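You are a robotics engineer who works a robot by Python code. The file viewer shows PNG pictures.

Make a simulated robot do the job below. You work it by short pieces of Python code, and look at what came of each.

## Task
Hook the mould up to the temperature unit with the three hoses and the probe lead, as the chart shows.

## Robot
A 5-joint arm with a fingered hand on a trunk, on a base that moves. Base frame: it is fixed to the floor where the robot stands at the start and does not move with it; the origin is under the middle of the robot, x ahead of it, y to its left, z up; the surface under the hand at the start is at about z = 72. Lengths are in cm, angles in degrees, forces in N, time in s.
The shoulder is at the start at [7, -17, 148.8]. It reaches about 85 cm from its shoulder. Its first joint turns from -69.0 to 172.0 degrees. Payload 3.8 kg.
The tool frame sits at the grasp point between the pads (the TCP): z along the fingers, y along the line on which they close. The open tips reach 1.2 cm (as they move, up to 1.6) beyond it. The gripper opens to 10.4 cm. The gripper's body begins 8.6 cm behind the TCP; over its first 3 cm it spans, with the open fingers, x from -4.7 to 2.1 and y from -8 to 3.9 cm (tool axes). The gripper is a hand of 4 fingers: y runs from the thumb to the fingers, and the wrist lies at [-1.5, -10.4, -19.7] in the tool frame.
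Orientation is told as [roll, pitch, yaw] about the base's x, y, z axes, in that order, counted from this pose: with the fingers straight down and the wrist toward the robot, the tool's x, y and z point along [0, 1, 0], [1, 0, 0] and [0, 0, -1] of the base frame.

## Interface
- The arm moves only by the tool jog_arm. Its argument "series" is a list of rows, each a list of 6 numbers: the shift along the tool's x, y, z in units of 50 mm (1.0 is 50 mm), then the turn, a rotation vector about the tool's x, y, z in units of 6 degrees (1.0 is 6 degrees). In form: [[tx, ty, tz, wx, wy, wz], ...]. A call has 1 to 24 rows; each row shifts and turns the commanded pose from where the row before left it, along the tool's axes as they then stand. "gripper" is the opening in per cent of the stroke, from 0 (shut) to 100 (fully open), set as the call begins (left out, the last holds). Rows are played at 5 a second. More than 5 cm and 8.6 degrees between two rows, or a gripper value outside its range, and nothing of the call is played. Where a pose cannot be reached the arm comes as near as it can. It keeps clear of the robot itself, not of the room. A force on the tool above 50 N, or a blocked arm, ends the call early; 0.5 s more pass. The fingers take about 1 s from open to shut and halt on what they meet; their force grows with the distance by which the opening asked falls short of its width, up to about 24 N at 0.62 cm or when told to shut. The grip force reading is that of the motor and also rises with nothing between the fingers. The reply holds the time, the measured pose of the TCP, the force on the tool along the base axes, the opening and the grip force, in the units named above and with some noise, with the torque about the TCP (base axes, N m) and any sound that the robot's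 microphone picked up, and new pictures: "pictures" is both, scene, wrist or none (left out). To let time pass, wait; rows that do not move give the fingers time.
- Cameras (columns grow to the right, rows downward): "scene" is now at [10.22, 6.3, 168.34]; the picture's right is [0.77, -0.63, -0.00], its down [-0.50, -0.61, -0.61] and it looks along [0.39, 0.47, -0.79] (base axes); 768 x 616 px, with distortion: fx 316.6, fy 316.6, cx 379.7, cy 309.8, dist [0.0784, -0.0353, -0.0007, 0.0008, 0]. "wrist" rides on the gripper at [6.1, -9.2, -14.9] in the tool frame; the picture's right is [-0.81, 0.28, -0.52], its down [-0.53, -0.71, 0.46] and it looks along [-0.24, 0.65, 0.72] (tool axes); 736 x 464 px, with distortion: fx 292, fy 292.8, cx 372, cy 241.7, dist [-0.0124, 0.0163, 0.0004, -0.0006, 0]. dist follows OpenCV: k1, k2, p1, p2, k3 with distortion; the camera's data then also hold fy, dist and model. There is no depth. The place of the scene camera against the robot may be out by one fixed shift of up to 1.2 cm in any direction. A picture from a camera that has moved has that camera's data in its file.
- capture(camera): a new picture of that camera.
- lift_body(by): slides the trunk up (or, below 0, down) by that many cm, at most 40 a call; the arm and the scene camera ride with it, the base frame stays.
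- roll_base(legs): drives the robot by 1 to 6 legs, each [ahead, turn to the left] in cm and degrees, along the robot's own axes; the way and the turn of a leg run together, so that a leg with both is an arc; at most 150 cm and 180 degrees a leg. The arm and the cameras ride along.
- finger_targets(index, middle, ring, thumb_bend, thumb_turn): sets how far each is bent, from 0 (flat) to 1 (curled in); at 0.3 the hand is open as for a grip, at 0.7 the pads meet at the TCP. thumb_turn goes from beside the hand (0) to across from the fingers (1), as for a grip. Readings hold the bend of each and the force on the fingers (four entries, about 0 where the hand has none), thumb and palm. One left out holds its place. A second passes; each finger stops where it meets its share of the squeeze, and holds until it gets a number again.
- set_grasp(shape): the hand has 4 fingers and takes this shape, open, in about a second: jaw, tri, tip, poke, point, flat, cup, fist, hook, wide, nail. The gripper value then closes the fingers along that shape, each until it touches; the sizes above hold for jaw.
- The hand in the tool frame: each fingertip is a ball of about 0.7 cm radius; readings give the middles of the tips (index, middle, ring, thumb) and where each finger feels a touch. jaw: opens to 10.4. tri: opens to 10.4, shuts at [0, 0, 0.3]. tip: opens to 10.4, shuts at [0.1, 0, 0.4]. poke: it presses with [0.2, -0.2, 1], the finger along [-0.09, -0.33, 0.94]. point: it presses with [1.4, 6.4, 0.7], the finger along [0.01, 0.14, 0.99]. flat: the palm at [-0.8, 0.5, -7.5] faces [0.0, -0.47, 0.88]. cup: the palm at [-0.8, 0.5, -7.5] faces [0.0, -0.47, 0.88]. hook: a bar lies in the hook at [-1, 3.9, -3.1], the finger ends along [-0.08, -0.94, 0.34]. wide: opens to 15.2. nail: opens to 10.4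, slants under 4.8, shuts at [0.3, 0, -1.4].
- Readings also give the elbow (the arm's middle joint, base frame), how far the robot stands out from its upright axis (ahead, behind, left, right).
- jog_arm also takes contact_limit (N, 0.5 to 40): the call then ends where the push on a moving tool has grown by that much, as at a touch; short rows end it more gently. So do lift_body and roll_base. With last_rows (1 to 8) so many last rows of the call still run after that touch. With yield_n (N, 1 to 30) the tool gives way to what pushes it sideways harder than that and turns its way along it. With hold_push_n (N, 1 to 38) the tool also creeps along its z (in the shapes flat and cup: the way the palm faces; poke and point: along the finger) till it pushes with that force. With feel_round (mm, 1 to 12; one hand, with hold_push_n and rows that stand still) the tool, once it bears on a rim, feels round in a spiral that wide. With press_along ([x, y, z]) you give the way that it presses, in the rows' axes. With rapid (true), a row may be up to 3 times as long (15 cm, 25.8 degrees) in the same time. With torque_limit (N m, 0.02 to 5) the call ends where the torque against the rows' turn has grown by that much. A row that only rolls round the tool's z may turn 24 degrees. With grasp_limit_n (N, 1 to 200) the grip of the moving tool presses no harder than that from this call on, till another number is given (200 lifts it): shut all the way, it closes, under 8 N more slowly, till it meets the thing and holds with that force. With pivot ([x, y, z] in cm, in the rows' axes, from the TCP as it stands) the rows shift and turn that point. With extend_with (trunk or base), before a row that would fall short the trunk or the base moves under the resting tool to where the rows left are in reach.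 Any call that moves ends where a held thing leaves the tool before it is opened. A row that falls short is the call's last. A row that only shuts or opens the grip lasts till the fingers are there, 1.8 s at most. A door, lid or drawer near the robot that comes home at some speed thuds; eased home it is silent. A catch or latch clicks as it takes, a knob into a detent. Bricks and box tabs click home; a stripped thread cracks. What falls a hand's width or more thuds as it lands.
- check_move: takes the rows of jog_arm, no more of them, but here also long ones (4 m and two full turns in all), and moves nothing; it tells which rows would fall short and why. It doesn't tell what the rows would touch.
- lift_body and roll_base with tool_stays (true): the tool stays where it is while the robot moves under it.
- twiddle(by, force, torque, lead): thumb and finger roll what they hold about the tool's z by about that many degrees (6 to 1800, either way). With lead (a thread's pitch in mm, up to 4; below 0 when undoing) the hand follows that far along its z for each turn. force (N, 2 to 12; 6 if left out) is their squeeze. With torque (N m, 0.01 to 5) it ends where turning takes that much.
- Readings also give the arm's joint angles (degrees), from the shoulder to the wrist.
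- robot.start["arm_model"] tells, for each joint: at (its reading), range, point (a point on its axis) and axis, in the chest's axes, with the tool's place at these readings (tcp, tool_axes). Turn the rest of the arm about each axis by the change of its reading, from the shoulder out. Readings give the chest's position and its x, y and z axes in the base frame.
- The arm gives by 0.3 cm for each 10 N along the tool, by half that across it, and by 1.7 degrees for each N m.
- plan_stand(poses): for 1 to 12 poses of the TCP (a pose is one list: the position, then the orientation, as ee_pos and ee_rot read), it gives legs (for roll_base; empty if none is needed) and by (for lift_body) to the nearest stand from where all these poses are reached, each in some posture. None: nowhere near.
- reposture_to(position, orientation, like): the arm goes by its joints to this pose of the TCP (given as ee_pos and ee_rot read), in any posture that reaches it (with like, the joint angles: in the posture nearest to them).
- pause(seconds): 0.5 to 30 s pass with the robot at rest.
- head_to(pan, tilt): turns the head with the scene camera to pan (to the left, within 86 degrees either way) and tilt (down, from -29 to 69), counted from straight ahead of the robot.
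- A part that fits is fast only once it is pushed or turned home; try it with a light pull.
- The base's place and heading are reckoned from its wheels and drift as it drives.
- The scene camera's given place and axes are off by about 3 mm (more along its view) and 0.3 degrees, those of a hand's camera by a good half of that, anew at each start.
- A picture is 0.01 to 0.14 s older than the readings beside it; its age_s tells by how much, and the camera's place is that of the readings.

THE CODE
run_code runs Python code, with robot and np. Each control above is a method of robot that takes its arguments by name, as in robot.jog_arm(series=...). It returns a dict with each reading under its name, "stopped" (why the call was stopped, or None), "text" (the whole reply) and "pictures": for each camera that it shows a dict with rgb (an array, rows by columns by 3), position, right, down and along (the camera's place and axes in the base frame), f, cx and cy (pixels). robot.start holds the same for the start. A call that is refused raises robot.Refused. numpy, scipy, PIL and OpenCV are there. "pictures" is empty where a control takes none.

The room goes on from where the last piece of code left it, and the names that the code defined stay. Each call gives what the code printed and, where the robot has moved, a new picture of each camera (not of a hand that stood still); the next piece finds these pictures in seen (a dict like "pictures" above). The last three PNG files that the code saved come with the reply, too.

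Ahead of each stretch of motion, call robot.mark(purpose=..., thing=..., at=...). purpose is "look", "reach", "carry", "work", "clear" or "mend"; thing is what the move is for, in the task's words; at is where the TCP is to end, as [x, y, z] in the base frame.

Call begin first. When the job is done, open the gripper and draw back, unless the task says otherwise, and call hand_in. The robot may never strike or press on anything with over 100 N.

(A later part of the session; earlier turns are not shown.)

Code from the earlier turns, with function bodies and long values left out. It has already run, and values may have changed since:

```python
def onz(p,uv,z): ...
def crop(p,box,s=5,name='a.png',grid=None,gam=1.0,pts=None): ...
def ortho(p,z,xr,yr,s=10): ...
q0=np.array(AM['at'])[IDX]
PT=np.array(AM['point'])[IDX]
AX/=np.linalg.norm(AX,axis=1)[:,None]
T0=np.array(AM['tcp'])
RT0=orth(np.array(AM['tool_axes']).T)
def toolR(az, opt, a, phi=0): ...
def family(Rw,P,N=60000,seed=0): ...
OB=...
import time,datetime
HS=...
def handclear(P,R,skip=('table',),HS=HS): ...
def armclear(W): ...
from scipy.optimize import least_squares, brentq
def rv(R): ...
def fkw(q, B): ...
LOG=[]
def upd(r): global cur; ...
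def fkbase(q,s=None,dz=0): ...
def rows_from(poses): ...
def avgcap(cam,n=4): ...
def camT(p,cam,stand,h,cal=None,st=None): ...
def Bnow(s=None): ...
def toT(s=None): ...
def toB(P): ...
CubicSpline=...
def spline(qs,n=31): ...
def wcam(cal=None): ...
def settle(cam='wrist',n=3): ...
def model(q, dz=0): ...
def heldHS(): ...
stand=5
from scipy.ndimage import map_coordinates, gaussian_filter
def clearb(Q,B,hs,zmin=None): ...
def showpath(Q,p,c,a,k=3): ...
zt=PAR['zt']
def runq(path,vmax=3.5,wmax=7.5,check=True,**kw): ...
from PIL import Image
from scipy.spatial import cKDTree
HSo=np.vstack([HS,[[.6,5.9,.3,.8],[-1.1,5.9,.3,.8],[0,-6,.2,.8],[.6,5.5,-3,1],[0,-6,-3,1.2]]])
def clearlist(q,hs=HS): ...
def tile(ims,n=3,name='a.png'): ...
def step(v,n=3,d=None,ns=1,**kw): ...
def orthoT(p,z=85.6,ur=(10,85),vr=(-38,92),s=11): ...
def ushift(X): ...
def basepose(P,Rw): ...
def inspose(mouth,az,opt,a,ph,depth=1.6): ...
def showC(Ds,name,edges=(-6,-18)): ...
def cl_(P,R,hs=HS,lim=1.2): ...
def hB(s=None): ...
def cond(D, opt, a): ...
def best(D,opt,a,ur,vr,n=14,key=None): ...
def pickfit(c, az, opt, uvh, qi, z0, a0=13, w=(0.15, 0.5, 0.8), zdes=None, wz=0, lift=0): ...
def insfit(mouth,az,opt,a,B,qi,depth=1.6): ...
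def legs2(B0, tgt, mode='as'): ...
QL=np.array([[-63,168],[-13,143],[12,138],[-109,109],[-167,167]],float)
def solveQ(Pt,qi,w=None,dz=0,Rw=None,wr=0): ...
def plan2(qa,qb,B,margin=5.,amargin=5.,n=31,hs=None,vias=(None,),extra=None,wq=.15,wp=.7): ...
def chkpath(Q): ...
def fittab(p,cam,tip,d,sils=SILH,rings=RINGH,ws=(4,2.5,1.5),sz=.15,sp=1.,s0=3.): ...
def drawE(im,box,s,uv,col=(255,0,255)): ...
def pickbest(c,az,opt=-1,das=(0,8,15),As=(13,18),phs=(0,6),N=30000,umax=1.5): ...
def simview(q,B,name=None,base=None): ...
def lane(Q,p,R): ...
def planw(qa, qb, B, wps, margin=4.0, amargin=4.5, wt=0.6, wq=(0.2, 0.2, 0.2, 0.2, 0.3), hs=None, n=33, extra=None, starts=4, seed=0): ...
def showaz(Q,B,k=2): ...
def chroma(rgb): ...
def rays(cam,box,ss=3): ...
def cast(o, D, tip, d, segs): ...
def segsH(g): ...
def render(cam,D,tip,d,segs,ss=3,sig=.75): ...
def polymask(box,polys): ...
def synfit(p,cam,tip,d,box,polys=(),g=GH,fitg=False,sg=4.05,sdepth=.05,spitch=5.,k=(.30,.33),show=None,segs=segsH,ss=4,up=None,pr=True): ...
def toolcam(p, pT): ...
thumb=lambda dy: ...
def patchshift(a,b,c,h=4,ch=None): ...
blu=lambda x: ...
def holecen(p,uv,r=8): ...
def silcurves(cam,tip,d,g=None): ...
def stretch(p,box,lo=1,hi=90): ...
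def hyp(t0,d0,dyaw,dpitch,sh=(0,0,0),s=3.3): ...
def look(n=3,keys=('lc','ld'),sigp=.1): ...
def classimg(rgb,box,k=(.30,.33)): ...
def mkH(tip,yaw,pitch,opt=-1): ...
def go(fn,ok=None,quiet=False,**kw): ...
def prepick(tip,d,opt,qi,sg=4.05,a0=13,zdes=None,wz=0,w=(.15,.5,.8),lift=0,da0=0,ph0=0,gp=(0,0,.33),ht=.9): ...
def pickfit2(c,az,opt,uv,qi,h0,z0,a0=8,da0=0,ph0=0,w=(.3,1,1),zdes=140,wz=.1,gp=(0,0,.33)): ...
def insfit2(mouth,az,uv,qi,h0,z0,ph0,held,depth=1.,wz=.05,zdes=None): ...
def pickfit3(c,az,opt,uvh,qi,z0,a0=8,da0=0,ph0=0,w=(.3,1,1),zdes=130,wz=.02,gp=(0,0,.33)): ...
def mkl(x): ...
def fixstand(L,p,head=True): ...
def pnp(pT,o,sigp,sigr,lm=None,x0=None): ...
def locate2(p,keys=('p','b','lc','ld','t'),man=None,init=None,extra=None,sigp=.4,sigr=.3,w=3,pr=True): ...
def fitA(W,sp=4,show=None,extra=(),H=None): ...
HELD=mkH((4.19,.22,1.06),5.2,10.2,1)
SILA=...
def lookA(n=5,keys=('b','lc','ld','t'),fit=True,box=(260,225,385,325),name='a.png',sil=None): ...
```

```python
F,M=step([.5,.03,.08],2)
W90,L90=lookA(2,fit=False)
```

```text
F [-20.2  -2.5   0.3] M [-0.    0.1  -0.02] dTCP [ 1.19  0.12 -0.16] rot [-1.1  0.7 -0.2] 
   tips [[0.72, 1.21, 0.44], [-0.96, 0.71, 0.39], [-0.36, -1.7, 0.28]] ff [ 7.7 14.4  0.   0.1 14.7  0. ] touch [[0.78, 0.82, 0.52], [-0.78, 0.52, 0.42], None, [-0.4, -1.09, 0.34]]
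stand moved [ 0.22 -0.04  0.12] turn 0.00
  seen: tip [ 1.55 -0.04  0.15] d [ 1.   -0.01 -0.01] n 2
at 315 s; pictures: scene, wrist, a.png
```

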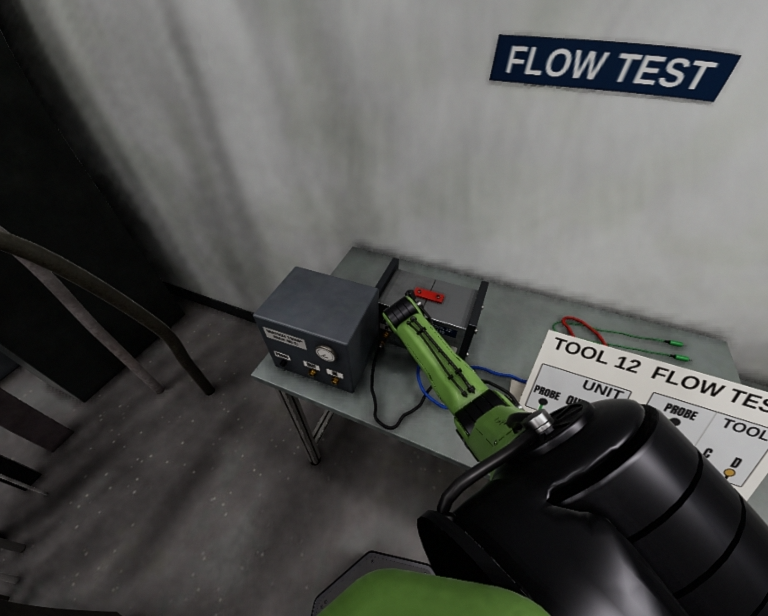

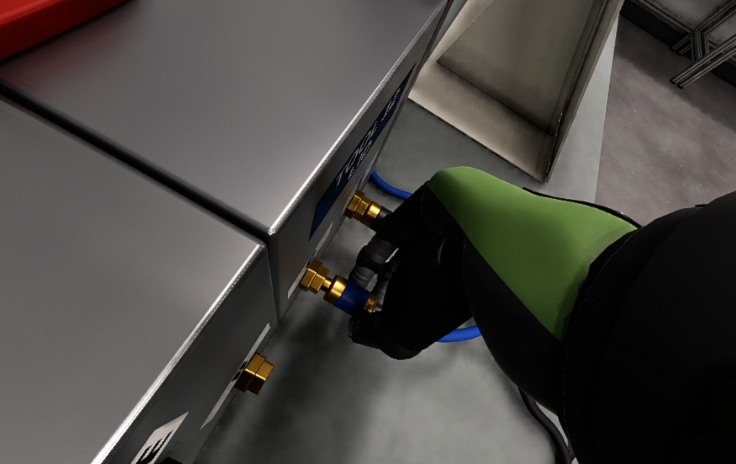

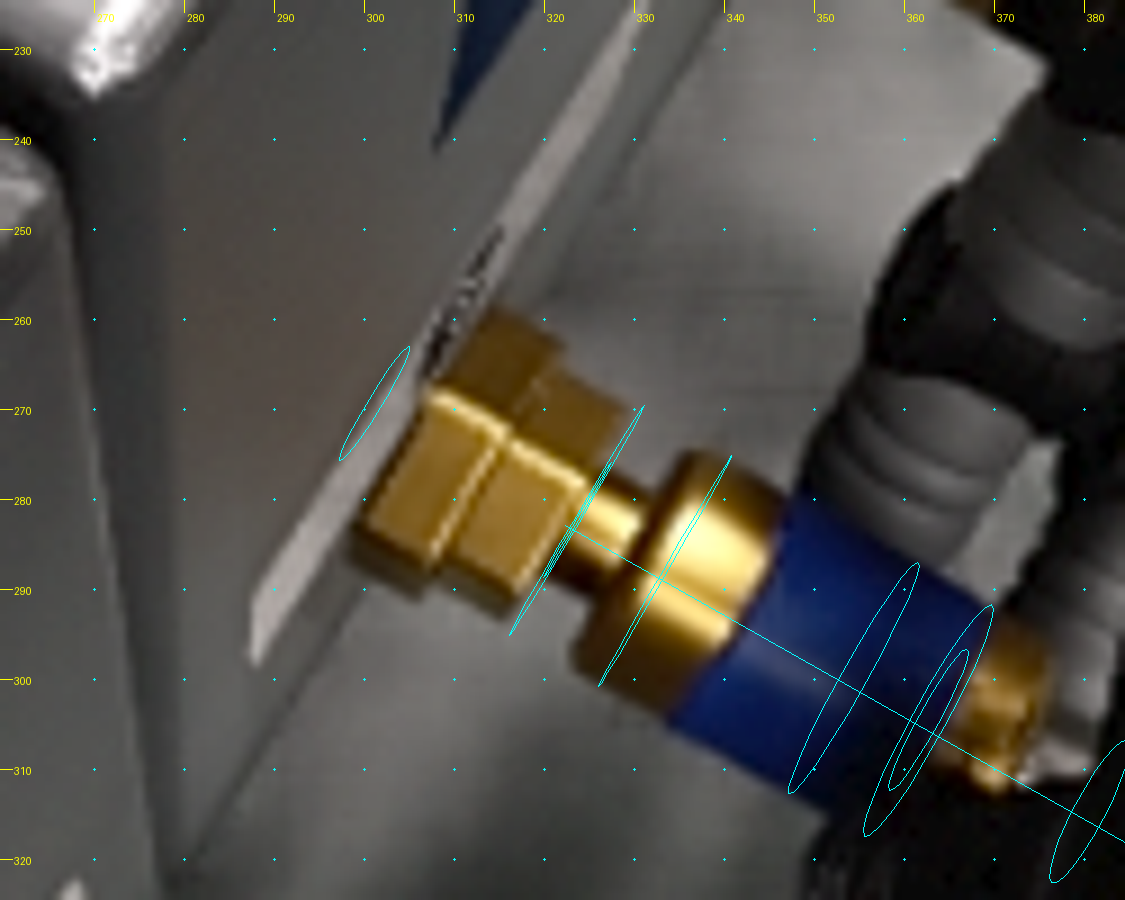

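```python
F,M=step([.42,.03,.08],2)
W91=settle(n=2);crop(W91,(260,225,385,325),9,'a.png',10,.7)
```

```text
>> heard: snap
F [-18.4  -3.4  -0.2] M [ 0.04  0.01 -0.01] dTCP [1.81 0.15 0.03] rot [-1.1  0.6 -0.2] 
   tips [[0.72, 1.21, 0.44], [-0.96, 0.71, 0.39], [-0.28, -1.6, 0.27]] ff [ 7.5 14.9  0.   0.  14.2  0. ] touch [[0.78, 0.82, 0.36], [-0.81, 0.49, 0.37], None, [-0.41, -1.13, 0.19]]
at 316 s; pictures: scene, wrist, a.png
```

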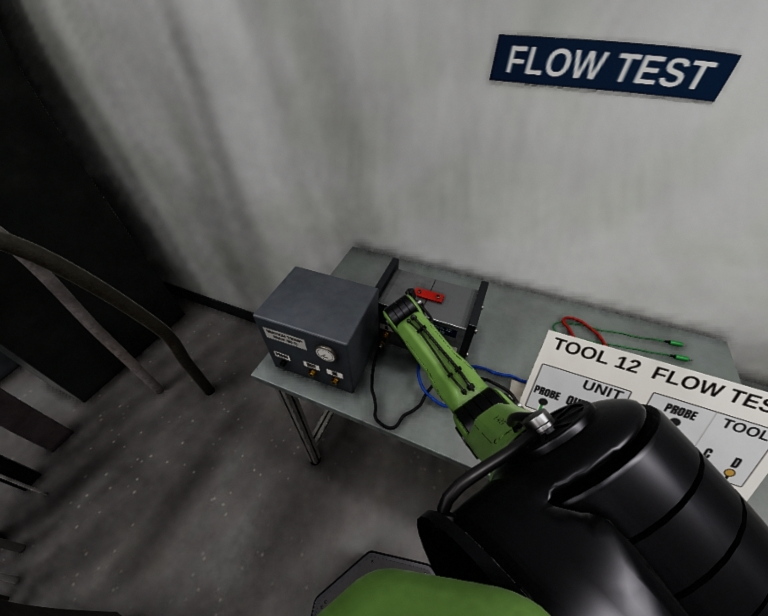

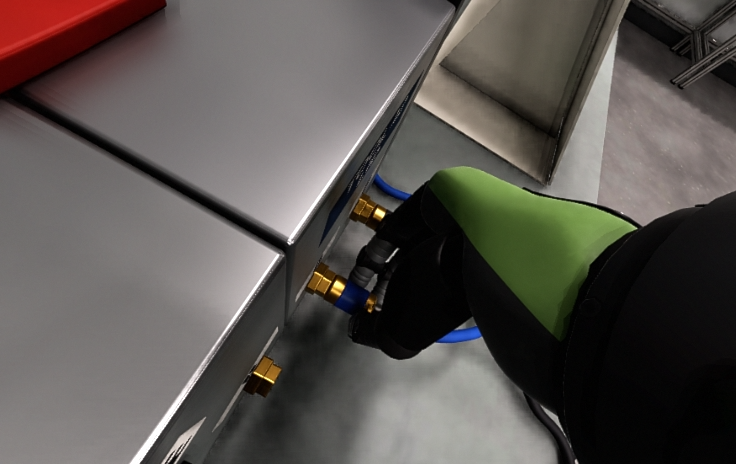

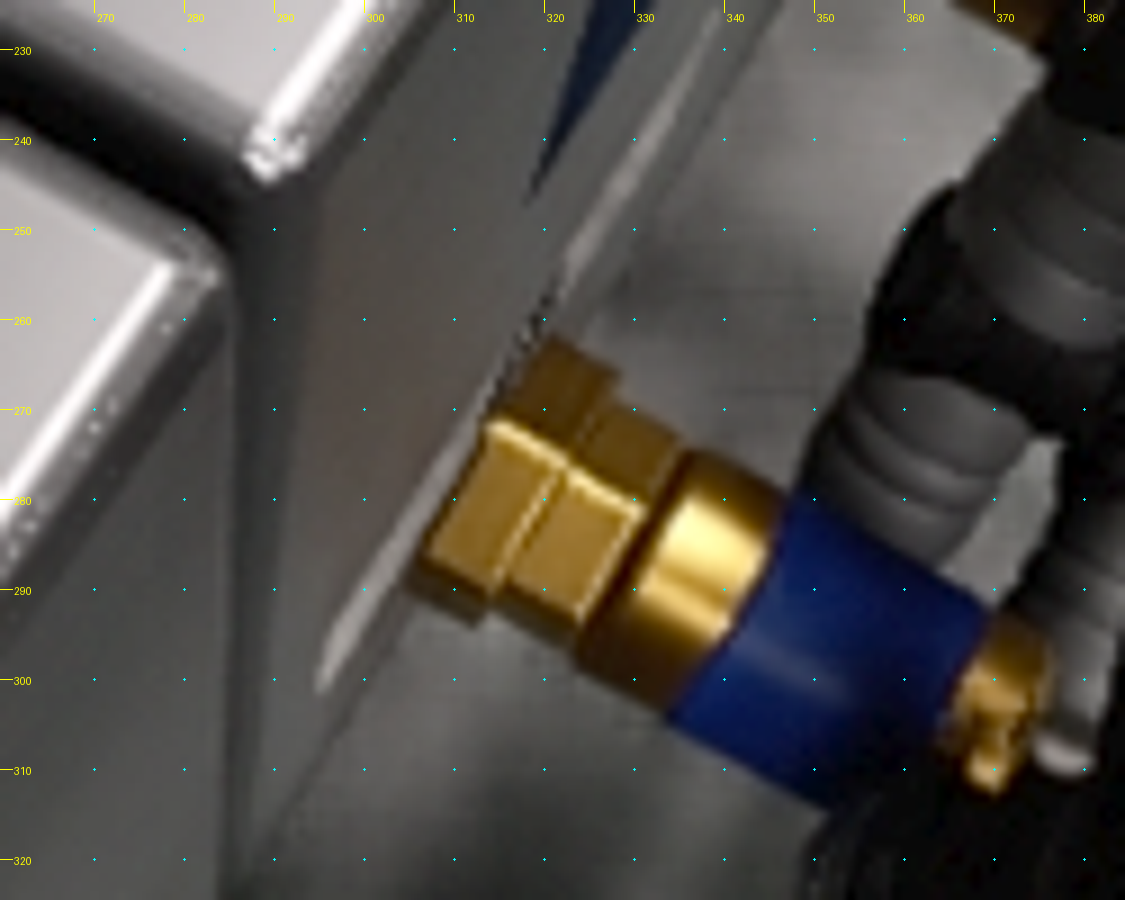

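```python
import inspect
robot.mark(purpose='work',thing='blue hose plug in mould port C (light pull check)',at=(toB(toT()[0]+np.array([-1.3,0,0]))).round(1).tolist())
F,M=step([-1.3,0,0],n=3)
```

```text
F [ 0.8 -1.  -0.1] M [-0.01  0.03 -0.  ] dTCP [1.68 0.11 0.1 ] rot [-0.5  0.2 -0. ] 
   tips [[0.91, 1.33, 0.35], [-0.98, 0.86, 0.39], [-0.18, -1.57, 0.28]] ff [5.1 5.4 0.1 0.  8.9 0. ] touch [[0.92, 0.78, 0.45], [-0.79, 0.37, 0.49], None, [-0.23, -1.01, 0.3]]
at 317 s; pictures: scene, wrist
```

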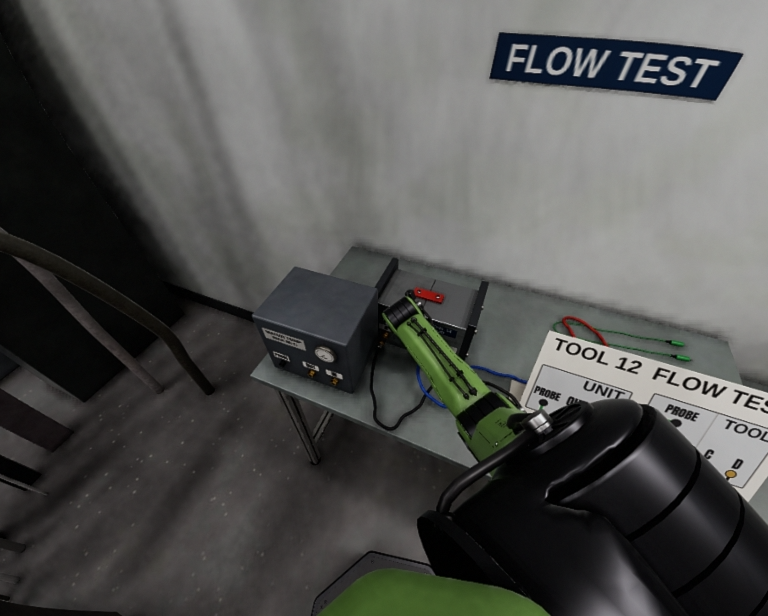

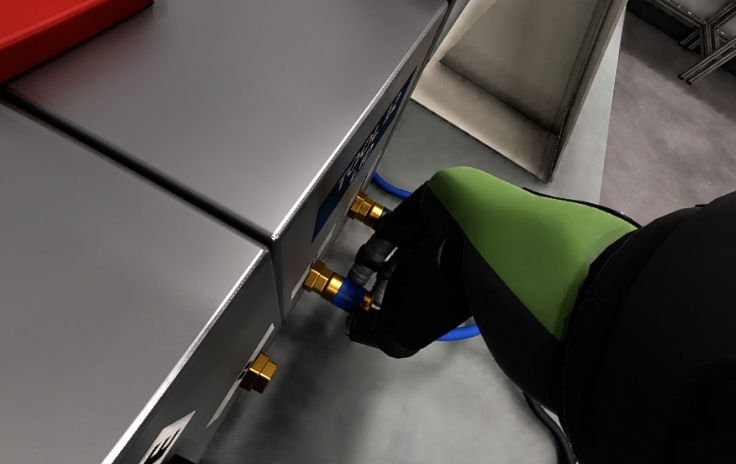

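```python
F,M=step([-.3,0,0],n=1)
print(cur.q,Bnow(),toT())
```

```text
F [ 4.3 -1.  -0.1] M [-0.01  0.03  0.02] dTCP [ 1.45  0.23 -0.02] rot [-0.4  0.1 -0.1] 
   tips [[0.91, 1.33, 0.35], [-0.96, 0.81, 0.41], [-0.04, -1.51, 0.29]] ff [ 7.1  7.4  0.   0.1 13.3  0.1] touch [[0.88, 0.91, 0.47], [-0.69, 0.38, 0.38], None, [-0.08, -1.0, 0.34]]
[ 14.4  23.6  74.4 -99.6 139.6] [-22.68  30.64 142.96  57.55] (array([37.02, 45.65, 89.74]), array([[ 0.98,  0.09,  0.18],
       [ 0.04, -0.96,  0.27],
       [ 0.2 , -0.25, -0.95]]))
at 319 s; pictures: scene, wrist
```

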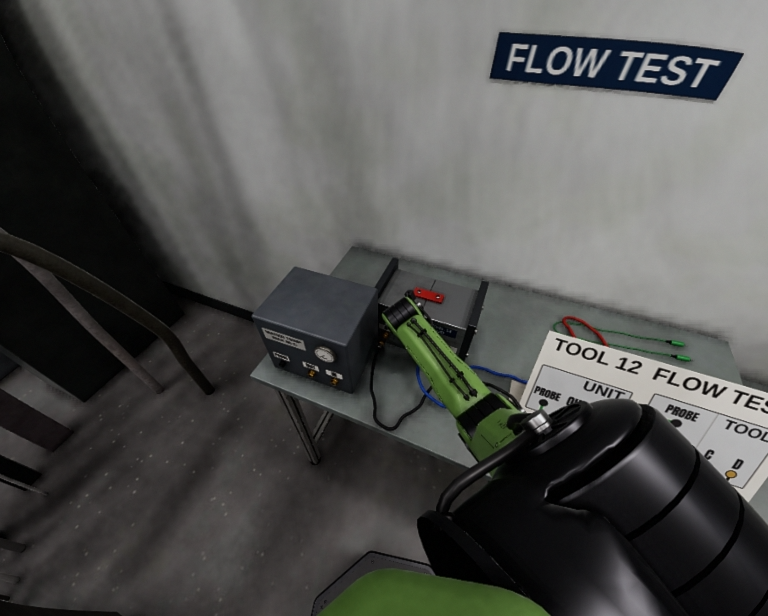

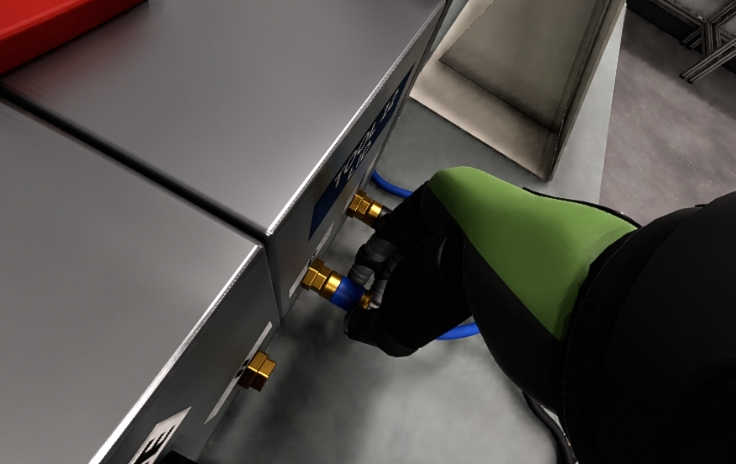

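```python
OB['plugC']=(np.array([35.,45.7,89.]),np.array([5.,1.,1.4]),np.eye(3))
P,R=toT();HELDC=HELD;HELD=None
P1=P-R[:,2]*3.2+np.array([0,0,0]);P2=P-R[:,2]*6+np.array([-.5,-1.,1.])
q_1=solveQ(P1,cur.q,Rw=R,wr=1.);q_2=solveQ(P2,q_1,Rw=R,wr=.5)
for q in (cur.q,q_1,q_2): print(q.round(1),model(q)[0].round(2),np.degrees(rv(model(q)[1]@R.T)).round(1),clearlist(q,HSo))
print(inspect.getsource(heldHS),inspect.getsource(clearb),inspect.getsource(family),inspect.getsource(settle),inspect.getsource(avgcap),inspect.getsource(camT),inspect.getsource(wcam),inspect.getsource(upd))
print(PT,AX,q0,T0,RT0)
```

```text
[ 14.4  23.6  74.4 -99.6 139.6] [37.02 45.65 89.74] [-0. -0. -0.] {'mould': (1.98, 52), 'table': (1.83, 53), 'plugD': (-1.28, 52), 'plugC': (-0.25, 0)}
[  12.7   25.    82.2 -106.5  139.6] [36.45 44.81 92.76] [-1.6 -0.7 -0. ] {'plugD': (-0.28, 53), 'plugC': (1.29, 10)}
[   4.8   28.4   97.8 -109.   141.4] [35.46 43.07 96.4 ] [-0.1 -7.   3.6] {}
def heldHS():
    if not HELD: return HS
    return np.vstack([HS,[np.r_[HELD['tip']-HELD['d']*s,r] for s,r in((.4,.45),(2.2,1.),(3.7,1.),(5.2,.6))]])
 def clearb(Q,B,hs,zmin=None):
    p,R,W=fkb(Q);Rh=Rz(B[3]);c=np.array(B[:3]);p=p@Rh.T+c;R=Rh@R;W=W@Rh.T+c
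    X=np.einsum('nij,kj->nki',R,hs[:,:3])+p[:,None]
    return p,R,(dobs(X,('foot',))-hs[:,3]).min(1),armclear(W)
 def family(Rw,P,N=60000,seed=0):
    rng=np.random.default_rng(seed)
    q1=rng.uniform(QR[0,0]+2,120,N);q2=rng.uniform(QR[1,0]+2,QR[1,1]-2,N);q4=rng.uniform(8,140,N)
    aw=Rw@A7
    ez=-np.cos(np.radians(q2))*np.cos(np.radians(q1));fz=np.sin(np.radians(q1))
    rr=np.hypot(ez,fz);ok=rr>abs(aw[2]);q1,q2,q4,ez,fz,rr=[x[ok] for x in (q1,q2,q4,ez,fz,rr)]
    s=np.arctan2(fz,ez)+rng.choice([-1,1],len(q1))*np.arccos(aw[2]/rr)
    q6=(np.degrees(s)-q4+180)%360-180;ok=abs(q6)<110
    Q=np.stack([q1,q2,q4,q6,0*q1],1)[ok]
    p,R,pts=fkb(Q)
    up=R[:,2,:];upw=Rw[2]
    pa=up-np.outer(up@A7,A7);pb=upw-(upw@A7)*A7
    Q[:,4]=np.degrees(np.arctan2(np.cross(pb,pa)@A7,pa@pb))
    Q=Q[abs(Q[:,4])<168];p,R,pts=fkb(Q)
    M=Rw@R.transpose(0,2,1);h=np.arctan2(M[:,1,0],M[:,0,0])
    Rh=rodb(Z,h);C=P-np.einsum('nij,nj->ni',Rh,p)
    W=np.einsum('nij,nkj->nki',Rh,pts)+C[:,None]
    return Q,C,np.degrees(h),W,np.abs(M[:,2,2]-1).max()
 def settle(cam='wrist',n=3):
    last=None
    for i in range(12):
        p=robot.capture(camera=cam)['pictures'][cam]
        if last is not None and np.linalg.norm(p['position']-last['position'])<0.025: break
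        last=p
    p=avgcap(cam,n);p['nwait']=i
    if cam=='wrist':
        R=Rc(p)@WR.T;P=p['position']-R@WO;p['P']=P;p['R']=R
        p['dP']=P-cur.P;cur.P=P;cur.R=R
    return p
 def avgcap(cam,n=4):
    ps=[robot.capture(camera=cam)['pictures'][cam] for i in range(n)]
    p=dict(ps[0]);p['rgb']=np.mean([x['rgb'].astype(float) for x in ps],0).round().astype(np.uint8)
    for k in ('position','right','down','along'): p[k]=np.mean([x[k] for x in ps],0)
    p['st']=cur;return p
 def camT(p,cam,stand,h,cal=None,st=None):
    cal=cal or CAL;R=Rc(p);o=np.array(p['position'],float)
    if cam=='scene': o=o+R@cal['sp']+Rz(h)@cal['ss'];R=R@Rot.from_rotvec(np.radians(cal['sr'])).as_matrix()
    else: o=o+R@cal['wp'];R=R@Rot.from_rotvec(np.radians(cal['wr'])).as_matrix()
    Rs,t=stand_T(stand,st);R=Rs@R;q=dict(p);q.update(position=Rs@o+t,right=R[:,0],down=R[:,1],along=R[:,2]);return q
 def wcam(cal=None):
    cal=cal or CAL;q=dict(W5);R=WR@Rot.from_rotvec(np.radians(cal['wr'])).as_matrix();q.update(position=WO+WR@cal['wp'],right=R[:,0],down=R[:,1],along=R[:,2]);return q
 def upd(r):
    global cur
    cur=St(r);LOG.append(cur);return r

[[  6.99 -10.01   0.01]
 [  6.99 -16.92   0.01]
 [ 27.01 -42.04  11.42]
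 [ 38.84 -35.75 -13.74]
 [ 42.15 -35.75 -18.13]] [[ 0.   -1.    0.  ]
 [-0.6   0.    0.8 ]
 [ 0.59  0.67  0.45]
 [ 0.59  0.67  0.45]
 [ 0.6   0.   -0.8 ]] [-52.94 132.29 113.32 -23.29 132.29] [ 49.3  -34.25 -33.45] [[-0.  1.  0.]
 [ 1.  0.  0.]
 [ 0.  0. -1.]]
at 319 s; pictures: none, as the robot has not moved
```

```python
print(HSo[50:55],LOG[-1].__dict__.keys())
robot.mark(purpose='clear',thing='blue hose plug in mould port C',at=toB(model(q_2)[0]).round(1).tolist())
q_0=solveQ(P+np.array([.15,0,0]),cur.q,Rw=R,wr=1.)
rows0=rows_from([fkbase(cur.q),fkbase(q_0)])+[[0]*6]
q_h=solveQ(P-R[:,2]*1.2+np.array([.1,.1,0]),cur.q,Rw=R,wr=1.)
rows1=rows_from([fkbase(q) for q in (q_0,q_h,q_1,(q_1+q_2)/2,q_2)])
r=go('jog_arm',series=rows0+rows1,gripper=24,grasp_limit_n=8)
S92=avgcap('scene',3);W92=settle(n=3)
```

```text
[[ -1.5 -10.4 -19.7   4.5]
 [  6.1  -9.2 -14.9   1.8]
 [  0.6   5.9   0.3   0.8]
 [ -1.1   5.9   0.3   0.8]
 [  0.   -6.    0.2   0.8]] dict_keys(['r', 'P', 'R', 'q', 'C', 'RC', 'h', 'F', 'tips'])
[jog_arm] stopped None; time_s 320.3; ee_pos [24.6, 49.18, 96.46]; ee_rot [18.8, 13.8, -66.7]; force [1.1, 0.1, 0.3]; torque [-0.03, 0.01, 0.01]
finger_gap 2.57; gripper_force 0.0; finger forces [0.1, 0.1, 0.0, 0.0, 0.0, 0.0]
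fingertips [[0.98, 1.97, 0.44], [-0.9, 1.85, 0.48], [-2.56, -0.73, -5.53], [-0.03, -2.08, 0.23]]
joint angles [4.5, 28.2, 0.0, 98.3, 0.0, -109.1, 141.5]; chest position [-29.1, 24.04, 143.05]; 
  >> joints allow a turn about the tool's z of: [0.0, 0.0]
at 320 s; pictures: scene, wrist
```

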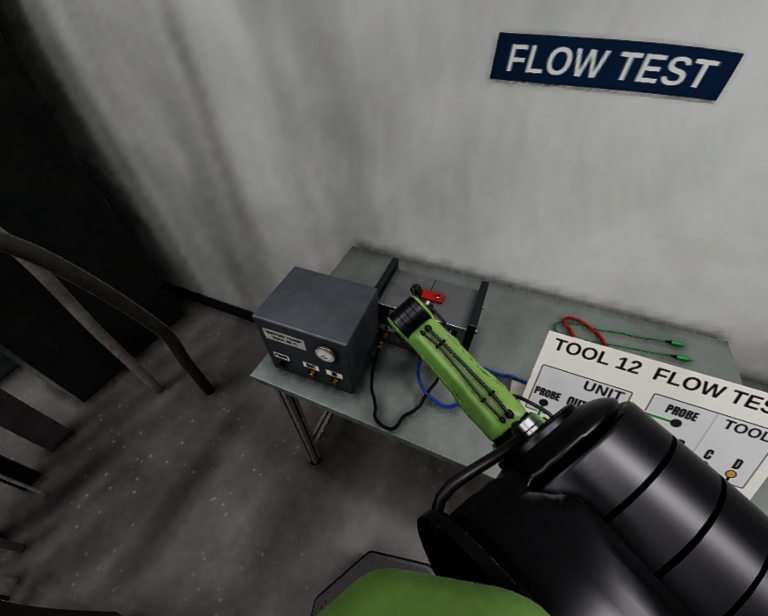

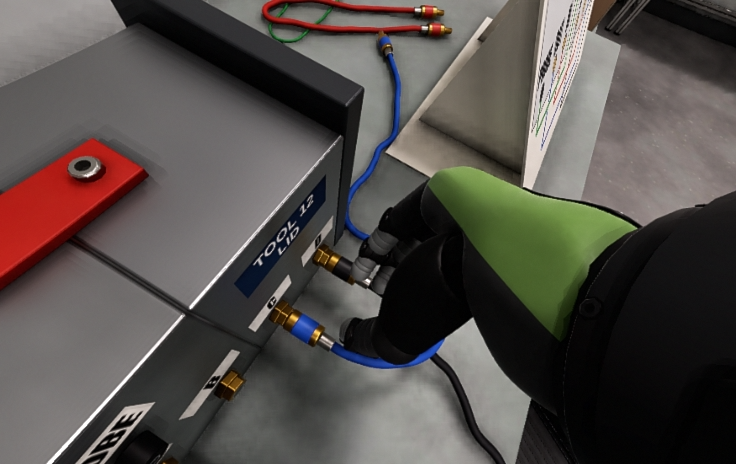

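```python
L92=locate2(W92,('b','lc','ld','t'),sigp=.3,sigr=.3,w=5,pr=True)
S92T=camT(S92,'scene',stand,hB())
crop(W92,(250,0,480,260),4,'a.png',20,.7)
orthoT(L92,z=85.6,ur=(10,85),vr=(-30,60),s=11).save('b.png')
crop(S92,(350,300,560,450),5,'c.png',20,.7)
```

```text
locate 16 shift [-0.06 -0.14  0.01  0.03  0.07 -0.09] rms 0.22 TCP [35.18 43.1  96.59]
at 320 s; pictures: a.png, b.png, c.png
```

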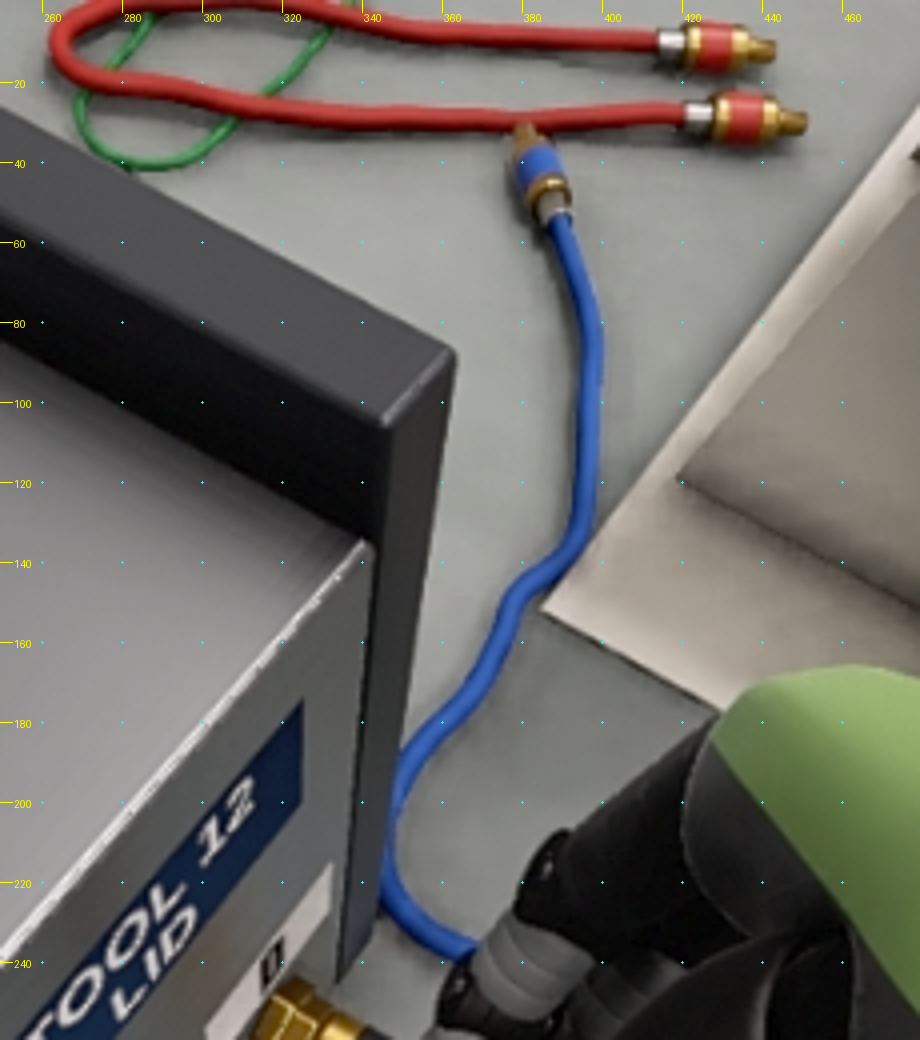

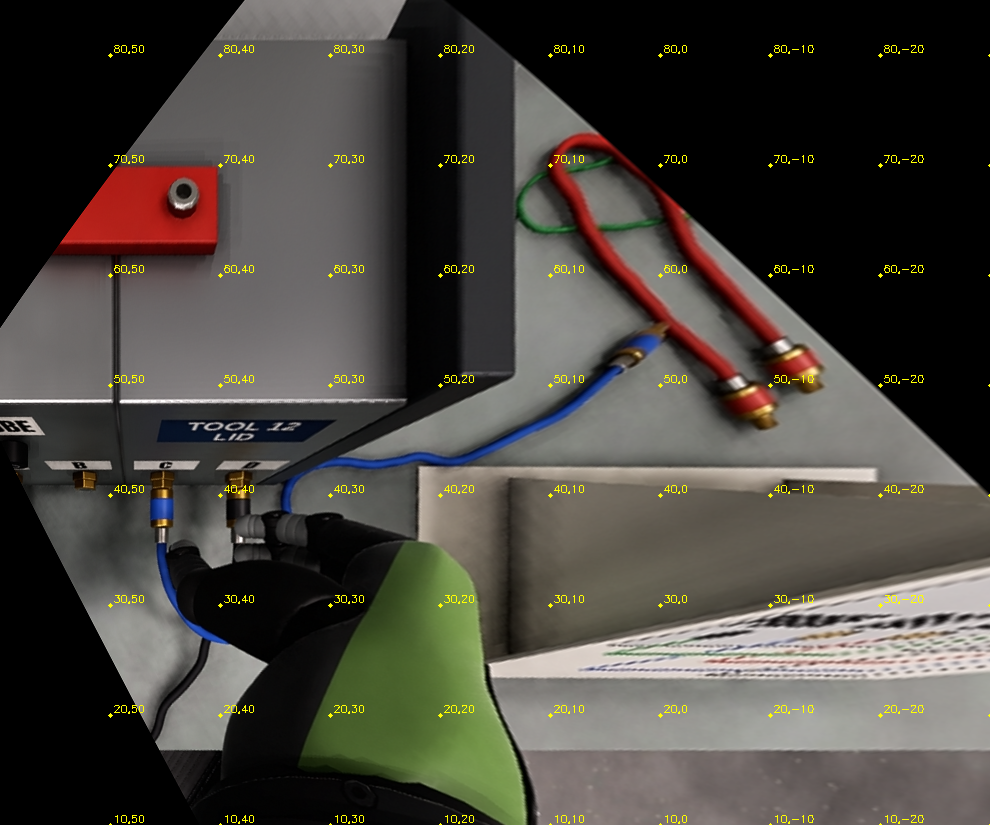

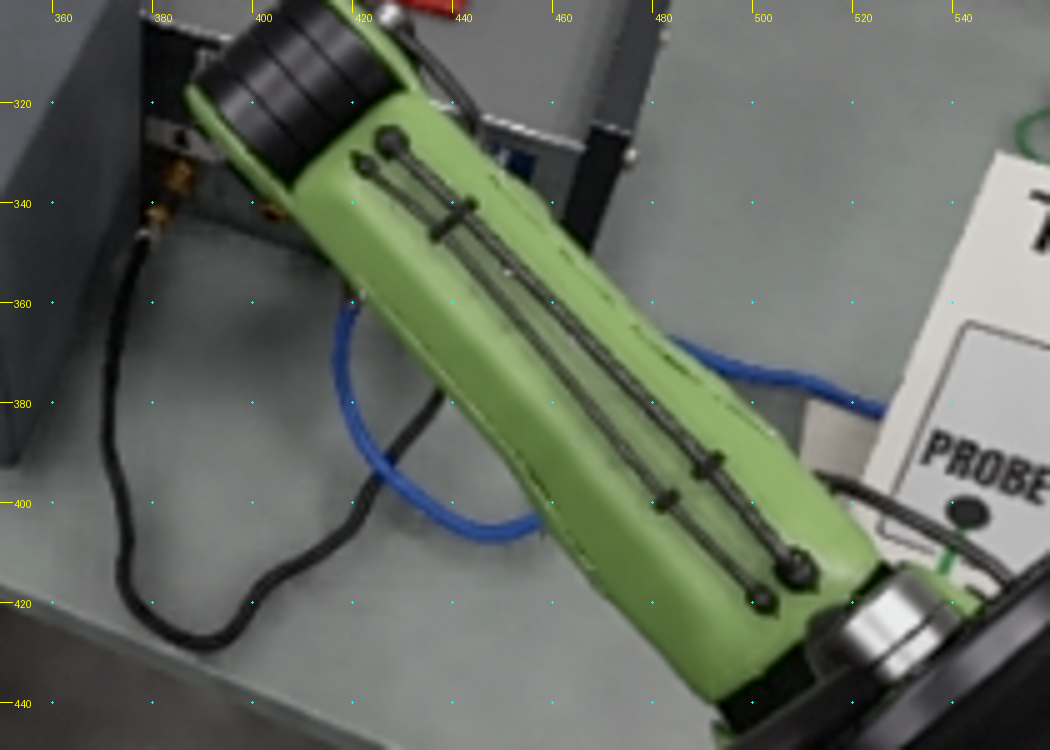

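```python
def bluecurve(p,pts,r=4,col='b'):
    # refine hand-picked points across the hose by colour centroid
    rgb=p['rgb'].astype(float);ch={'b':rgb[...,2]-(rgb[...,0]+rgb[...,1])/2,'r':rgb[...,0]-(rgb[...,2]+rgb[...,1])/2,'g':rgb[...,1]-(rgb[...,2]+rgb[...,0])/2}[col]
    ch=ch/(rgb.mean(2)+30)
    pts=np.array(pts,float);d=np.r_[0,np.cumsum(np.linalg.norm(np.diff(pts,axis=0),axis=1))];s=np.arange(0,d[-1],2.)
    C=CubicSpline(d,pts);out=[]
    for x,t in zip(C(s),C(s,1)):
        n=np.array([-t[1],t[0]])/np.linalg.norm(t);o=np.linspace(-r,r,41);X=x+o[:,None]*n
        v=map_coordinates(ch,[X[:,1],X[:,0]],order=1);w=np.clip(v-(v.max()+v.min())/2,0,None)>0
        out.append(x+n*o[w].mean())
    return np.array(out)
cw=bluecurve(W92,[(389,55),(396,80),(397,105),(395,132),(380,147),(372,167),(360,181),(350,195)],6)
cs_=bluecurve(S92,[(487,370),(497,374),(511,376),(524,381)],4)
for z in (85.55,86.,86.5):
    A=np.array([onz(L92,x,z) for x in cw]);Bc_=np.array([onz(S92T,x,z) for x in cs_])
    o=np.argsort(A[:,1]);print(z,[(round(b[1],1),round(b[0],2),round(np.interp(b[1],A[o,1],A[o,0]),2)) for b in Bc_[::2]])
print(L92['position'],S92T['position'])
```

```text
85.55 [(28.3, 43.64, 43.04), (27.4, 43.27, 42.92), (26.5, 43.04, 42.82), (25.5, 43.03, 42.86), (24.5, 43.19, 43.01), (23.5, 43.46, 43.19), (22.5, 43.65, 43.46), (21.5, 43.66, 43.5), (20.6, 43.47, 43.25), (19.7, 43.37, 43.12)]
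86.0 [(28.4, 43.32, 42.89), (27.5, 42.95, 42.76), (26.5, 42.72, 42.68), (25.5, 42.71, 42.77), (24.5, 42.87, 42.93), (23.5, 43.14, 43.15), (22.6, 43.32, 43.37), (21.6, 43.34, 43.31), (20.7, 43.15, 43.07), (19.8, 43.05, 42.97)]
86.5 [(28.4, 42.96, 42.71), (27.5, 42.59, 42.6), (26.6, 42.36, 42.57), (25.6, 42.36, 42.69), (24.6, 42.52, 42.84), (23.6, 42.78, 43.1), (22.7, 42.97, 43.24), (21.7, 42.98, 43.06), (20.8, 42.79, 42.88), (19.9, 42.7, 42.85)]
[ 35.02  48.02 114.44] [-11.62  38.18 162.59]
at 320 s; pictures: none, as the robot has not moved
```

```python
def posefit(c,az,a0=5,ph0=0,B=None,w=(.3,.4,.6),zr=(110,148),hfree=0.,seeds=None,hs=None,zdes=None,wz=0.05,ht=1.22,pr=True,opt=1):
    B=Bnow() if B is None else np.array(B,float);hs=HS if hs is None else hs;res=[]
    seeds=seeds or [[0,30,90,-95,90],[20,20,60,-60,100],[-20,50,110,-70,90],[20,60,80,-30,0],[0,90,100,-30,130],[30,20,80,-90,-60]]
    for qi in seeds:
        def f(x):
            Rw=toolR(az+x[6],opt,x[7],x[8]);P=np.array([c[0],c[1],(c[2] if len(c)>2 else zt+ht)]);Bx=[B[0],B[1],x[5],B[3]+x[9]];p,R,W,_=fkw(x[:5],Bx)
            hc=handclear(p,R,('table','foot'),hs);ac=armclear(W[None])[0]
            return np.r_[20*(p-P),400*rv(R@Rw.T),w[0]*x[6],w[1]*(x[7]-a0),w[2]*(x[8]-ph0),wz*(x[5]-(zdes or B[2])),3*np.clip(QL[:,0]-x[:5],0,None),3*np.clip(x[:5]-QL[:,1],0,None),5*max(0,x[5]-zr[1]),5*max(0,zr[0]-x[5]),x[9]*(10 if not hfree else hfree),4*max(0,1.5-hc),4*max(0,2.5-ac)]
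        s=least_squares(f,np.r_[qi,B[2]-5,0,a0,ph0,0]);res.append((s.cost,s.x))
    res.sort(key=lambda r:r[0]);x=res[0][1];Bx=[B[0],B[1],x[5],B[3]+x[9]];p,R,W,_=fkw(x[:5],Bx)
    if pr: print('c',np.round(c,1),'az %.0f'%az,'-> q',x[:5].round(0),'trunk %.1f h %.1f az %.1f a %.1f phi %.1f'%(x[5],Bx[3],az+x[6],x[7],x[8]),'hand %.1f arm %.1f'%(handclear(p,R,('table','foot'),hs),armclear(W[None])[0]),'cost %.1f'%res[0][0])
    return x
for az in (90,75,60):
    for v_ in (26.,27.5): posefit((42.9,v_),az)
for az in (90,75): posefit((42.9,26.5),az,hfree=.1)
print('lay');
for az in (60,45,30): posefit((44,27,88),az,a0=0,w=(.4,.2,.2))
print('picks')
for az in (130,150,170): posefit((23,33),az,a0=8,ph0=-1,hfree=.03,w=(1,1,1))
```

```text
c [42.9 26. ] az 90 -> q [-10.  39.  66. -49.  76.] trunk 147.4 h 57.6 az 78.9 a -5.6 phi -1.4 hand 1.9 arm 1.8 cost 18.7
c [42.9 27.5] az 90 -> q [ -9.  39.  66. -46.  75.] trunk 147.6 h 57.6 az 81.3 a -3.5 phi -1.5 hand 2.3 arm 2.2 cost 10.5
c [42.9 26. ] az 75 -> q [ -8.  38.  63. -51.  86.] trunk 148.0 h 57.6 az 68.3 a -1.1 phi -0.9 hand 2.1 arm 2.1 cost 6.8
c [42.9 27.5] az 75 -> q [ -9.  38.  64. -48.  86.] trunk 148.0 h 57.6 az 71.2 a 1.7 phi -0.9 hand 2.4 arm 2.3 cost 2.1
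c [42.9 26. ] az 60 -> q [ -8.  38.  65. -55.  96.] trunk 147.4 h 57.6 az 58.3 a 3.2 phi -0.8 hand 1.5 arm 2.3 cost 0.8
c [42.9 27.5] az 60 -> q [ -8.  38.  65. -53.  96.] trunk 147.7 h 57.6 az 60.0 a 5.0 phi -0.0 hand 1.8 arm 2.8 cost 0.0
c [42.9 26.5] az 90 -> q [-13.  41.  65. -47.  81.] trunk 148.0 h 60.9 az 79.5 a -5.3 phi -2.0 hand 2.2 arm 2.2 cost 15.2
c [42.9 26.5] az 75 -> q [-12.  40.  64. -49.  90.] trunk 148.0 h 60.0 az 69.5 a 0.2 phi -1.8 hand 2.2 arm 2.2 cost 4.6
lay
c [44 27 88] az 60 -> q [-11.  42.  75. -63.  97.] trunk 144.4 h 57.6 az 60.8 a 2.5 phi -4.3 hand 1.5 arm 3.1 cost 0.6
c [44 27 88] az 45 -> q [-16.  48.  91. -80. 114.] trunk 137.0 h 57.6 az 47.4 a 9.4 phi -9.5 hand 1.4 arm 3.9 cost 4.2
c [44 27 88] az 30 -> q [-17.  52.  99. -91. 131.] trunk 132.1 h 57.6 az 33.8 a 19.3 phi -11.2 hand 1.3 arm 3.8 cost 11.7
picks
c [23 33] az 130 -> q [-46.  46. 103. -22.  66.] trunk 142.5 h 59.7 az 130.0 a 8.0 phi -1.0 hand 4.6 arm 9.1 cost 0.0
c [23 33] az 150 -> q [-54.  58. 102.  -7.  65.] trunk 140.4 h 63.0 az 150.0 a 8.0 phi -1.0 hand 4.2 arm 5.8 cost 0.0
c [23 33] az 170 -> q [-60.  69. 100.   7.  61.] trunk 138.3 h 64.2 az 169.8 a 7.7 phi -1.0 hand 2.2 arm 2.4 cost 0.1
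at 320 s; pictures: none, as the robot has not moved
```

```python
print(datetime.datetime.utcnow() if hasattr(datetime,'datetime') else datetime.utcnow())
Bn=Bnow();print(Bn,[l for l in cur.r['text'].split('\n') if 'trunk' in l])
Bh=Bn.copy();Bh[2]=148.2
xp=posefit((42.9,27.3),80,a0=2,B=Bh,zr=(148.15,148.2),w=(.3,.3,.6))
xh=posefit((42.7,27.4,zt+1.22+4),80,a0=2,B=Bh,zr=(148.15,148.2),w=(.3,.3,.6))
Q,p,c,a=plan2(cur.q,xh[:5],Bh,margin=4,amargin=4.5,hs=HS);showpath(Q,p,c,a)
print(HS.round(1).tolist())
```

```text
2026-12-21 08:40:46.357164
[-22.74  30.55 143.05  57.55] ['trunk travel left (down, up): [-88.2, 5.8]']
c [42.9 27.3] az 80 -> q [ -8.  38.  63. -48.  77.] trunk 148.2 h 57.6 az 77.2 a -3.0 phi -0.7 hand 2.6 arm 2.3 cost 1.8
c [42.7 27.4 90.3] az 80 -> q [-16.  43.  76. -50.  85.] trunk 148.2 h 57.6 az 78.4 a 0.4 phi -3.9 hand 1.6 arm 2.7 cost 3.0
    [   4.   28.   98. -109.  142.] [ 35.1  43.2 101.7] hand 3.9 arm 13.3
    [   1.   29.   98. -107.  137.] [ 34.7  41.  100.1] hand 4.1 arm 13.3
    [  -3.   31.   98. -104.  133.] [34.3 38.8 98.5] hand 4.1 arm 13.8
    [  -6.   32.   97. -100.  128.] [34.3 36.6 97. ] hand 4.0 arm 14.7
    [ -9.  34.  96. -95. 123.] [34.6 34.5 95.7] hand 4.0 arm 14.6
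    [-11.  36.  94. -89. 117.] [35.5 32.7 94.4] hand 4.0 arm 13.2
    [-13.  37.  91. -82. 111.] [36.7 31.3 93.4] hand 4.0 arm 11.3
    [-15.  39.  88. -75. 105.] [38.2 30.2 92.5] hand 4.1 arm 9.3
    [-15.  41.  85. -67.  99.] [39.7 29.3 91.7] hand 3.8 arm 7.3
    [-16.  42.  81. -58.  92.] [41.3 28.4 90.9] hand 3.1 arm 5.0
    [-16.  43.  76. -50.  85.] [42.7 27.4 90.3] hand 1.6 arm 2.7
[[0.9, 1.6, 0.4, 0.7], [0.9, 2.1, -0.2, 0.7], [1.0, 2.5, -0.8, 0.8], [1.0, 3.0, -1.4, 0.8], [1.0, 3.2, -2.3, 0.8], [1.1, 3.4, -3.1, 0.9], [1.1, 3.6, -4.0, 0.9], [1.1, 3.3, -5.3, 1.0], [1.1, 2.9, -6.7, 1.0], [1.1, 2.6, -8.0, 1.1], [-0.9, 1.6, 0.4, 0.7], [-0.9, 2.1, -0.2, 0.7], [-0.9, 2.5, -0.8, 0.8], [-0.9, 3.0, -1.4, 0.8], [-0.9, 3.2, -2.3, 0.8], [-0.9, 3.4, -3.1, 0.9], [-0.9, 3.6, -4.0, 0.9], [-0.9, 3.3, -5.3, 1.0], [-0.9, 2.9, -6.7, 1.0], [-0.9, 2.6, -8.0, 1.1], [-2.5, -0.8, -5.1, 0.7], [-2.5, -0.6, -4.5, 0.7], [-2.6, -0.4, -3.8, 0.8], [-2.6, -0.2, -3.2, 0.8], [-2.6, 0.5, -3.4, 0.8], [-2.7, 1.3, -3.6, 0.9], [-2.7, 2.0, -3.8, 0.9], [-2.8, 2.2, -5.2, 1.0], [-2.8, 2.4, -6.6, 1.0], [-2.9, 2.6, -8.0, 1.1], [0.0, -1.6, 0.3, 0.8], [0.0, -2.1, -0.4, 0.8], [0.0, -2.5, -1.1, 0.8], [0.0, -3.0, -1.8, 0.9], [0.0, -3.4, -2.7, 1.0], [0.0, -3.8, -3.9, 1.0], [0.0, -4.2, -5.0, 1.1], [0.0, -4.1, -6.5, 1.3], [0.0, -4.1, -8.0, 1.6], [0.0, -4.0, -9.5, 1.8], [0.4, 0.8, -9.0, 1.9], [0.3, -1.1, -10.5, 2.0], [0.3, -3.1, -12.0, 2.1], [0.2, -5.0, -13.5, 2.2], [-3.0, 0.8, -9.0, 1.7], [-2.9, -1.1, -10.5, 1.9], [-2.9, -3.1, -12.0, 2.0], [-2.8, -5.0, -13.5, 2.2], [-1.5, -7.2, -15.3, 4.0], [-1.5, -8.8, -17.5, 4.2], [-1.5, -10.4, -19.7, 4.5], [6.1, -9.2, -14.9, 1.8]]
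at 320 s; pictures: none, as the robot has not moved
```

```python
xh=posefit((42.6,28.2,zt+1.22+3.5),79,a0=-2,B=Bh,zr=(148.15,148.2),w=(.3,.5,.6))
Q,p,c,a=plan2(cur.q,xh[:5],Bh,margin=4,amargin=4.5,hs=HS);print(c.min(),a.min())
robot.mark(purpose='reach',thing='blue hose (to fetch its free end from behind the chart)',at=toB([43,28,86.3]).round(1).tolist())
go('lift_body',by=round(148.2-Bnow()[2],2),quiet=True)
Q=Q+np.linspace(1,0,len(Q))[:,None]*(cur.q-Q[0])
r=runq(Q,gripper=28)
W93=settle(n=4);W93T=camT(W93,'wrist',stand,0);print(toT(),Bnow())
```

```text
c [42.6 28.2 89.8] az 79 -> q [-12.  41.  74. -54.  81.] trunk 148.2 h 57.6 az 77.8 a -2.8 phi -2.7 hand 3.2 arm 4.0 cost 1.5
3.2334168383585284 4.041174864181475
rows 12
stopped None; time_s 324.2; ee_pos [35.11, 36.06, 89.78]; ee_rot [-3.1, -2.7, 0.6]; force [0.1, -0.5, 0.5]; torque [0.03, 0.01, 0.01]
finger_gap 2.91; gripper_force 0.0; finger forces [0.1, 0.1, 0.0, 0.0, 0.0, 0.0]
fingertips [[0.92, 2.14, 0.38], [-0.93, 2.04, 0.45], [-2.56, -0.73, -5.53], [-0.01, -2.26, 0.33]]
joint angles [-12.3, 40.7, 0.0, 74.5, 0.0, -54.6, 80.5]; chest position [-29.09, 24.05, 148.02]; 
  >> joints allow a turn about the tool's z of: [0.0, 0.0]
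q err [-0.02 -0.03  0.08 -0.29 -0.23]
(array([42.7 , 28.11, 89.79]), array([[ 0.21,  0.98,  0.04],
       [ 0.98, -0.21, -0.07],
       [-0.06,  0.05, -1.  ]])) [-22.73  30.56 148.02  57.55]
at 324 s; pictures: scene, wrist
```

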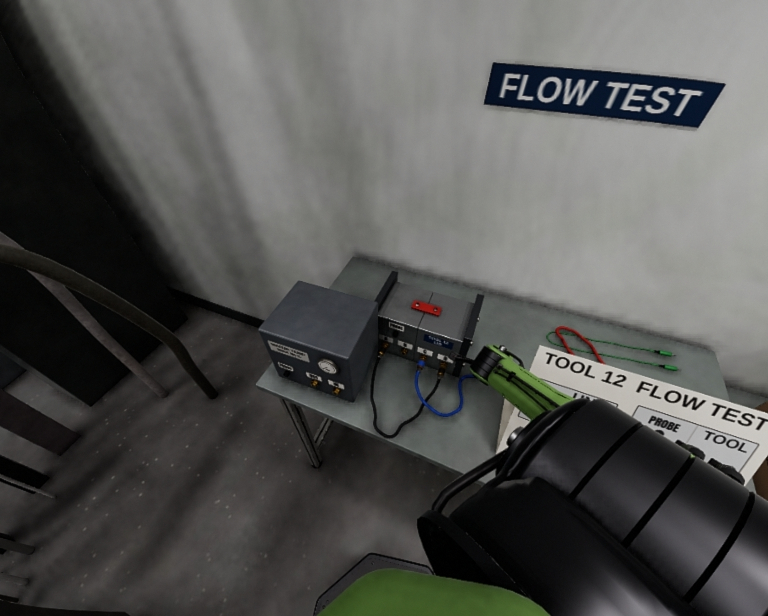

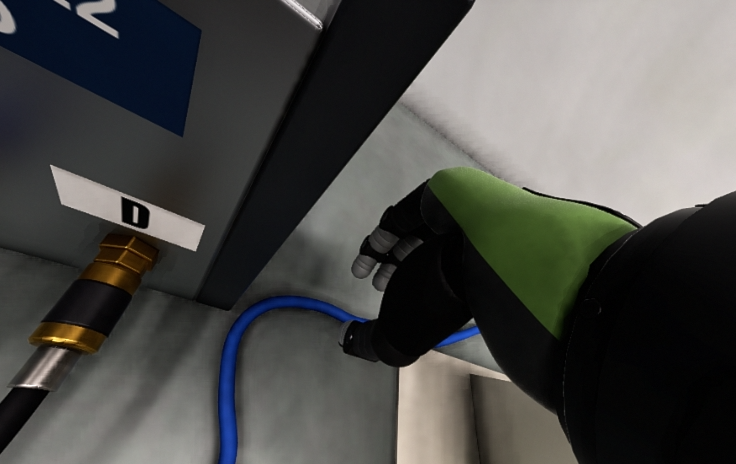

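```python
try:
    L93=locate2(W93,('ld',),sigp=.15,sigr=.15,w=6,pr=True)
except Exception as e: print(e);L93=W93T
cw2=bluecurve(W93,[(229,440),(227,385),(232,340),(250,314),(280,302),(310,304),(342,316)],14)
cw1=bluecurve(W92,[(395,132),(380,147),(372,167),(360,181),(350,195),(348,212),(352,228),(364,236)],6)
for z in (85.55,85.8,86.1):
    A=np.array([onz(L92,x,z) for x in cw1]);Bq=np.array([onz(L93,x,z) for x in cw2]);dd,ii=cKDTree(spline(A,600)).query(Bq)
    print(z,[(b[:2].round(2).tolist(),round(d_,2)) for b,d_ in list(zip(Bq,dd))[45::8]])
crop(W93,(200,220,500,400),4,'a.png',20,.6)
Image.fromarray(ortho(L93,85.56,(32,52),(18,40),45)).save('b.png')
```

```text
locate 1 shift [-0.14 -0.03 -0.07 -0.01  0.03 -0.  ] rms 0.01 TCP [42.55 28.08 89.72]
85.55 [([38.92, 33.97], 0.02), ([39.77, 34.01], 0.02), ([40.65, 33.81], 0.02), ([41.49, 33.38], 0.08), ([42.2, 32.63], 0.27), ([42.69, 31.66], 0.28), ([43.0, 30.55], 0.19), ([43.15, 29.36], 0.07), ([43.11, 28.11], 0.08)]
85.8 [([38.87, 34.01], 0.1), ([39.7, 34.05], 0.1), ([40.57, 33.85], 0.11), ([41.4, 33.42], 0.01), ([42.1, 32.69], 0.19), ([42.58, 31.72], 0.21), ([42.88, 30.64], 0.13), ([43.03, 29.46], 0.03), ([43.0, 28.23], 0.04)]
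86.1 [([38.79, 34.05], 0.2), ([39.62, 34.09], 0.21), ([40.47, 33.9], 0.22), ([41.29, 33.48], 0.1), ([41.97, 32.76], 0.1), ([42.45, 31.81], 0.12), ([42.74, 30.74], 0.05), ([42.89, 29.58], 0.04), ([42.86, 28.37], 0.01)]
at 324 s; pictures: a.png, b.png
```

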